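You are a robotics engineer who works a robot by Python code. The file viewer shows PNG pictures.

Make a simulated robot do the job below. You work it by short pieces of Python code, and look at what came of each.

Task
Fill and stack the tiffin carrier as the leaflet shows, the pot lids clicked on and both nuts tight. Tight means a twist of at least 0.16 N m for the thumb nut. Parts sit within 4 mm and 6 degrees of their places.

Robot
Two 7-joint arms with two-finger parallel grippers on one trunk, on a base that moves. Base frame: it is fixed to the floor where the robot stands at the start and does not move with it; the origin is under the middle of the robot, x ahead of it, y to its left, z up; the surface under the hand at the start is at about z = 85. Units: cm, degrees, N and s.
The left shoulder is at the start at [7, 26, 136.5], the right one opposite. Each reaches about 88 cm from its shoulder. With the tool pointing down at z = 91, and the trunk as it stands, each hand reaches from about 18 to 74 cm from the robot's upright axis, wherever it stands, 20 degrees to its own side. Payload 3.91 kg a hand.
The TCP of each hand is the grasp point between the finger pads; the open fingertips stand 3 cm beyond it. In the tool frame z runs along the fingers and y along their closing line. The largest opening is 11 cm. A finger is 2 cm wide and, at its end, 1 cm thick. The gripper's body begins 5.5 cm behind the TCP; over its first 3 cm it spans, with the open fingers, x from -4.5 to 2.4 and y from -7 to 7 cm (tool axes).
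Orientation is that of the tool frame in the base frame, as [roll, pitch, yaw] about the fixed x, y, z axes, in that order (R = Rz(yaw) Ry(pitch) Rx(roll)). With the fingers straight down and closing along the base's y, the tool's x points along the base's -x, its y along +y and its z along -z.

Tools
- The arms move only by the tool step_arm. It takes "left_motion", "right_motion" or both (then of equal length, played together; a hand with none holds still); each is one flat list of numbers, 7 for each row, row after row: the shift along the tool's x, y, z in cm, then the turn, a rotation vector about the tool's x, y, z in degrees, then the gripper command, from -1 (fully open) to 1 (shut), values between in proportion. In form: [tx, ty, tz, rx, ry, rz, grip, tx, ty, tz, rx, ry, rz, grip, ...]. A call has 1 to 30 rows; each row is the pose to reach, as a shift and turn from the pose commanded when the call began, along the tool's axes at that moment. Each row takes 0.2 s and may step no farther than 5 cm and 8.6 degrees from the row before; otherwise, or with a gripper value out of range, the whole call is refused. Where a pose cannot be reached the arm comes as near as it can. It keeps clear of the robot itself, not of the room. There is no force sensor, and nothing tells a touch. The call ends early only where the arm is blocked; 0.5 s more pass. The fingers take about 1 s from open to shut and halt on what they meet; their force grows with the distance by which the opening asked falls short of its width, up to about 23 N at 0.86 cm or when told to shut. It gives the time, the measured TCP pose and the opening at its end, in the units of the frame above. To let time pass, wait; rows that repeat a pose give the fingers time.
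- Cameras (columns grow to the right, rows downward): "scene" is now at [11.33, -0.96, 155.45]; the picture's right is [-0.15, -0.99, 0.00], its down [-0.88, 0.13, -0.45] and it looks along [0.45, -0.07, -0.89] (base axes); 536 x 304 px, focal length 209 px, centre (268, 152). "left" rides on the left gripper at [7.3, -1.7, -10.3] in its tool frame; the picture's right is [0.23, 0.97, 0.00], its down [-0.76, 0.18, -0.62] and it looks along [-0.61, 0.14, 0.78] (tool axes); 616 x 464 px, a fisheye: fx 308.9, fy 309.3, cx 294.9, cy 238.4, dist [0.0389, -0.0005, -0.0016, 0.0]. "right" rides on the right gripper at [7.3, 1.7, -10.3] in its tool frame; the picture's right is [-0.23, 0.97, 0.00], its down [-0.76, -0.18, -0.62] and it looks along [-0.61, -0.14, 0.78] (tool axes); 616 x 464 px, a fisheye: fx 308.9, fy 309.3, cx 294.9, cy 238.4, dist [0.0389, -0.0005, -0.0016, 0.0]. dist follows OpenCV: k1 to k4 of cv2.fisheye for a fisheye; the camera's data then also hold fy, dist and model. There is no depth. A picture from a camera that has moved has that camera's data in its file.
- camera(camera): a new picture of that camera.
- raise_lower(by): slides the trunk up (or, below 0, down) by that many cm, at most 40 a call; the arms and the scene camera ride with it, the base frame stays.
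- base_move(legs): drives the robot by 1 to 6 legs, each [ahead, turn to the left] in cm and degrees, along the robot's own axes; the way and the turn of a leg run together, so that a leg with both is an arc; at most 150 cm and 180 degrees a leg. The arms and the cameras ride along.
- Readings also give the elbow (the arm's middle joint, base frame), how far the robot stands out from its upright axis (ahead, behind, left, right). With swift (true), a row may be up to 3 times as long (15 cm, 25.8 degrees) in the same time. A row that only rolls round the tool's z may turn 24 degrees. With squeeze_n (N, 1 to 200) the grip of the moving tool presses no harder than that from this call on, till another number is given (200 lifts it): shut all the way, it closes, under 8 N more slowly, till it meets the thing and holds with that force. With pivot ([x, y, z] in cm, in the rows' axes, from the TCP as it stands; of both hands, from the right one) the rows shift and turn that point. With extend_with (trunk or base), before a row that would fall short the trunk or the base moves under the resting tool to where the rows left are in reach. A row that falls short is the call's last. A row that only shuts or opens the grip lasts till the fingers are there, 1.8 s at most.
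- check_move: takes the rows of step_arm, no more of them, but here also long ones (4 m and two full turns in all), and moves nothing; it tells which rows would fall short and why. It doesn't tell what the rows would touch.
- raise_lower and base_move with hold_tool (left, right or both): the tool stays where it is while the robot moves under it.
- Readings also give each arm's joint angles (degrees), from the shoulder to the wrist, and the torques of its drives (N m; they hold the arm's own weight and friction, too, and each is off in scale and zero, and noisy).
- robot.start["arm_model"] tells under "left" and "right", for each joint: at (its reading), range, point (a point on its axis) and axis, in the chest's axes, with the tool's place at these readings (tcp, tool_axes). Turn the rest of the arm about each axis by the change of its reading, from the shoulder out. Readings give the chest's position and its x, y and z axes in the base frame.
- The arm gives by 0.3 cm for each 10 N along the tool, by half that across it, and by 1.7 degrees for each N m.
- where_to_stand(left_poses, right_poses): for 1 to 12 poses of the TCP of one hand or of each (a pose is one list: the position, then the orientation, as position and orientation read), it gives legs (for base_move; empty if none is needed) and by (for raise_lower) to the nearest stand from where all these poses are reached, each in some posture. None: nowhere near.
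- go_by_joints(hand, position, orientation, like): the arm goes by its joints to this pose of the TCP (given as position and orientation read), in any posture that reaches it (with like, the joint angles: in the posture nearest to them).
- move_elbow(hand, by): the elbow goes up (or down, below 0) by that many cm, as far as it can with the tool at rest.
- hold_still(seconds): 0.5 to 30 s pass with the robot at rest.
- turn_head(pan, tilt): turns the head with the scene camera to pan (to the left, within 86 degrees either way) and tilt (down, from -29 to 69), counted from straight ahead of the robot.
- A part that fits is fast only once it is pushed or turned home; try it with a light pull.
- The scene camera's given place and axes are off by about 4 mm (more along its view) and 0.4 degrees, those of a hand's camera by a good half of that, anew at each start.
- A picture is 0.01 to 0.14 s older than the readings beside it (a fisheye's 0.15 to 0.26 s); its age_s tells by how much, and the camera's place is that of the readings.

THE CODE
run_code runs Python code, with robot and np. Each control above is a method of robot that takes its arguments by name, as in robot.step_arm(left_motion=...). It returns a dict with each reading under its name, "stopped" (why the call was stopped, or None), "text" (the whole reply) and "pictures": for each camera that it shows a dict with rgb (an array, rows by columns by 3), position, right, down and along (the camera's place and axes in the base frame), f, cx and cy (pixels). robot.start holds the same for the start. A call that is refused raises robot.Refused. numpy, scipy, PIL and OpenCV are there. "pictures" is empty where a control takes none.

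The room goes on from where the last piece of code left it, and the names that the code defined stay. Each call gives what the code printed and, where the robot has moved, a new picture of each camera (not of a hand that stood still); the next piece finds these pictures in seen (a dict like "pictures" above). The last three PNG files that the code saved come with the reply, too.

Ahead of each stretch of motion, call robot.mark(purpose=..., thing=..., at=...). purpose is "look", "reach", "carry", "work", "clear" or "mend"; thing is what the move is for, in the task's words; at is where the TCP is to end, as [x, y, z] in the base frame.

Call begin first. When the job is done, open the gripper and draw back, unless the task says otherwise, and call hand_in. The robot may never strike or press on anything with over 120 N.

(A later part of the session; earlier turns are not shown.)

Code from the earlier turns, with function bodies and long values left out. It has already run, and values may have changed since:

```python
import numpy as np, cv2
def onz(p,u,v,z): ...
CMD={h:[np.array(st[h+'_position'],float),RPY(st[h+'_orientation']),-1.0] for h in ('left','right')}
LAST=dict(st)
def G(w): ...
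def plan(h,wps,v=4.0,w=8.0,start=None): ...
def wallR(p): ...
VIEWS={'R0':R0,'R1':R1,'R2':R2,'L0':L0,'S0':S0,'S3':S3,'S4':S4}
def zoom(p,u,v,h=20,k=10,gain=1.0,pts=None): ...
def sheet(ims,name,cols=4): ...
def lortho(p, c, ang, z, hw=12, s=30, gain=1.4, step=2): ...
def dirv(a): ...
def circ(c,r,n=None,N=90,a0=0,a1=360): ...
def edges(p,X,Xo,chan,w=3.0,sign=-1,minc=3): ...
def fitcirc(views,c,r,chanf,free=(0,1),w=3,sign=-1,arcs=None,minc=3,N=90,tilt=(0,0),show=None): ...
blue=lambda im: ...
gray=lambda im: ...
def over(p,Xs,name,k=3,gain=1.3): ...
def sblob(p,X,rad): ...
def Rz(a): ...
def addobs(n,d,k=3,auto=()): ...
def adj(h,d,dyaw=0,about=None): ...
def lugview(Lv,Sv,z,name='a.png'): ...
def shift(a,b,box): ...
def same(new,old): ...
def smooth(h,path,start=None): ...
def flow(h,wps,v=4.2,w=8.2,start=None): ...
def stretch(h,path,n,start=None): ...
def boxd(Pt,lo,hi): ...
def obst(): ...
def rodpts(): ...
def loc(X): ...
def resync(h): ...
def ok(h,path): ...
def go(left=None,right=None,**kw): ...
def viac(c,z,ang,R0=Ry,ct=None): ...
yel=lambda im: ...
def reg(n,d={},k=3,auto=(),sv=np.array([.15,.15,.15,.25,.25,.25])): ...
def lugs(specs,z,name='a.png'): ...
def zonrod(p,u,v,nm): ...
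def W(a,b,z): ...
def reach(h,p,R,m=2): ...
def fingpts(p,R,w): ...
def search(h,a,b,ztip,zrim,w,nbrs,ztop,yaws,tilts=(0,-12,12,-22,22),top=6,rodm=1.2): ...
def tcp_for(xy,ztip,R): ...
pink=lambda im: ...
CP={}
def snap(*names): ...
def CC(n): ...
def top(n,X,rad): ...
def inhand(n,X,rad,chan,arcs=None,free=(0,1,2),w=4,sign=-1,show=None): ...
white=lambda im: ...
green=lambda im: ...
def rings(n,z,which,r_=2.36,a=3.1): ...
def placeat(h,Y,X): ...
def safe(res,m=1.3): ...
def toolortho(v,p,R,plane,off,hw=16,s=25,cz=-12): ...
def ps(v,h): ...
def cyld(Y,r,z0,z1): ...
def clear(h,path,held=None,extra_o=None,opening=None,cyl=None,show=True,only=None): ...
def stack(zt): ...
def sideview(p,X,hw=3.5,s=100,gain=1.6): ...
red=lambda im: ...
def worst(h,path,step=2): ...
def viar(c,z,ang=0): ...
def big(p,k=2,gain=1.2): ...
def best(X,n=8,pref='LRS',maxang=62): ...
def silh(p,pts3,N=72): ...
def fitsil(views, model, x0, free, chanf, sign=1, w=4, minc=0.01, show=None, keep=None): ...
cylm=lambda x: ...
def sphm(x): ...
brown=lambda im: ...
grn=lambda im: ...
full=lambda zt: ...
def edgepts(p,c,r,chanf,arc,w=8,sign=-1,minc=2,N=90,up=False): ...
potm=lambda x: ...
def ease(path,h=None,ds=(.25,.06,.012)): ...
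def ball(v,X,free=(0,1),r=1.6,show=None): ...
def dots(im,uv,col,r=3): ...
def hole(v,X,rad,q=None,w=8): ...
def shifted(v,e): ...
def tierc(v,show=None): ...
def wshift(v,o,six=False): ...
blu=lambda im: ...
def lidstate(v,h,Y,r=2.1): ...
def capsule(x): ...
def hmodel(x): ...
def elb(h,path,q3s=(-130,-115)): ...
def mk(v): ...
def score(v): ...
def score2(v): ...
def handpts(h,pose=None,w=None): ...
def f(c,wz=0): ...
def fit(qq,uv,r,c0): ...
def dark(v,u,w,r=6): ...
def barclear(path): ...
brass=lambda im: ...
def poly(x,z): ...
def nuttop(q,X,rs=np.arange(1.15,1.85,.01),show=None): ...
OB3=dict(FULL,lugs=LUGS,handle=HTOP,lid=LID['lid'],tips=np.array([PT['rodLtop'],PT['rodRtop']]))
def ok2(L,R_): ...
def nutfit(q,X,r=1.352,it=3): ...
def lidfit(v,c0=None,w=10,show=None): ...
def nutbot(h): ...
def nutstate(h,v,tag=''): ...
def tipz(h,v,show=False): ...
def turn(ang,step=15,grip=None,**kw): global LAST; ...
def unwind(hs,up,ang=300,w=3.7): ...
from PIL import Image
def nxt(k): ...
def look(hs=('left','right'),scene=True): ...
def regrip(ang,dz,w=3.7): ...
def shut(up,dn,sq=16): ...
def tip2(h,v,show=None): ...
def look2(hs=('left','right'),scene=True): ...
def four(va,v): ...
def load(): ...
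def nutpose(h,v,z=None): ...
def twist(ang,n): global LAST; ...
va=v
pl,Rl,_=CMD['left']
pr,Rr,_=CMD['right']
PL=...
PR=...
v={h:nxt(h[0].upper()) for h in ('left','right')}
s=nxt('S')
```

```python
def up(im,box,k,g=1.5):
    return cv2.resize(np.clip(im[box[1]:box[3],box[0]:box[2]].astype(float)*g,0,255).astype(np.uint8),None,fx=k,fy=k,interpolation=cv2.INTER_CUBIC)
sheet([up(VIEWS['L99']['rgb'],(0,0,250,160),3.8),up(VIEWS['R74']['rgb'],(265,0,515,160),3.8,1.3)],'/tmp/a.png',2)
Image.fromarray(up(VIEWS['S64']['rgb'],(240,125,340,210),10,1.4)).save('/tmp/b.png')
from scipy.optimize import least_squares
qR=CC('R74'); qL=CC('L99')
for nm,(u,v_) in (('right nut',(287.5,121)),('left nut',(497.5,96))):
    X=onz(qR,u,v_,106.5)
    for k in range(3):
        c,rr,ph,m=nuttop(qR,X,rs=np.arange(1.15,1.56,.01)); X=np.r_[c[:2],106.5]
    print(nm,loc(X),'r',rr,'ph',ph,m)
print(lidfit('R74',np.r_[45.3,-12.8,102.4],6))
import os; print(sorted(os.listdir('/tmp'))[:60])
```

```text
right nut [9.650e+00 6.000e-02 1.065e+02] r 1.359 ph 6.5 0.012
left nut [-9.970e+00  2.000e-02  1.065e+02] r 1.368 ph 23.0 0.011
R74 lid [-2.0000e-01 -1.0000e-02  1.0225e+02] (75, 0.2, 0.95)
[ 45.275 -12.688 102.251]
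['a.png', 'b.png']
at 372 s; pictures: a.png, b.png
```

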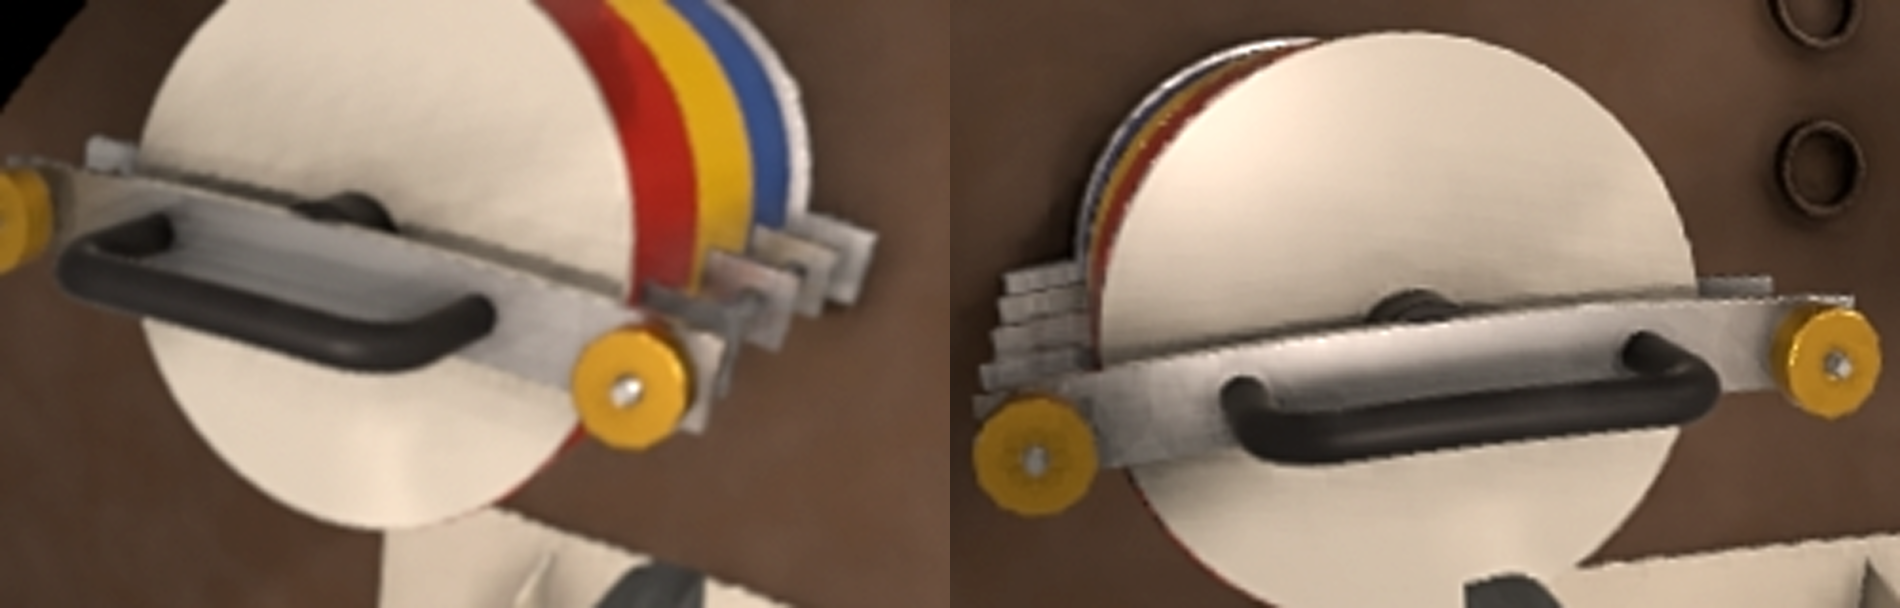

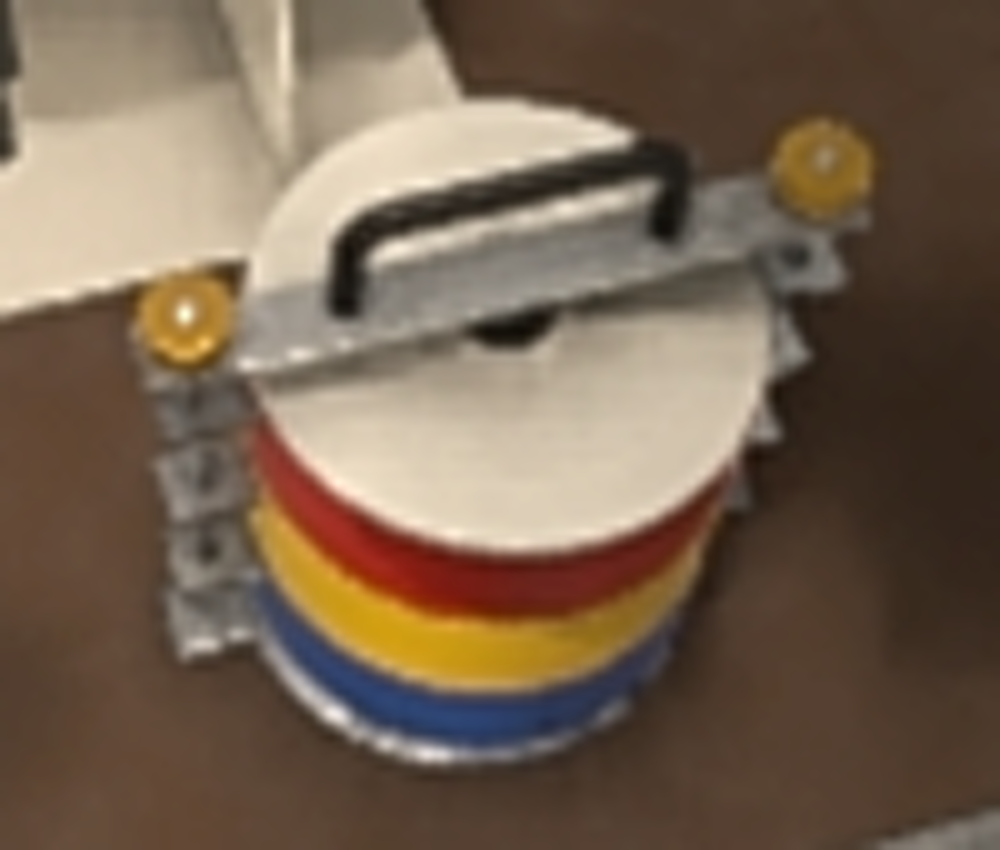

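```python
def phases(n):
    q=CC(n); o=[]
    for (u,v_) in ((287.5,121),(497.5,96)):
        X=onz(q,u,v_,106.5)
        for k in range(3):
            c,rr,ph,m=nuttop(q,X,rs=np.arange(1.15,1.56,.01)); X=np.r_[c[:2],106.5]
        o.append((loc(X)[:2],ph,m))
    print(n,o)
phases('R74')
LAST=robot.hold_still(seconds=2)
n=nxt('R'); s=nxt('S'); snap(n,s); phases(n); print(shift('S64',s,(262,178,312,203)))
```

```text
R74 [(array([9.65, 0.06]), np.float64(6.5), 0.012), (array([-9.97,  0.02]), np.float64(23.0), 0.011)]
R75 [(array([9.67, 0.08]), np.float64(6.2), 0.011), (array([-10.03,   0.03]), np.float64(21.3), 0.014)]
(array([0.12, 0.02], dtype=float32), 0.998)
at 374 s; pictures: scene
```

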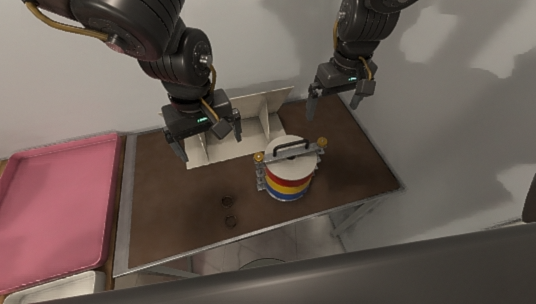

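Request:
hand_in()

```text
Handed in.
```

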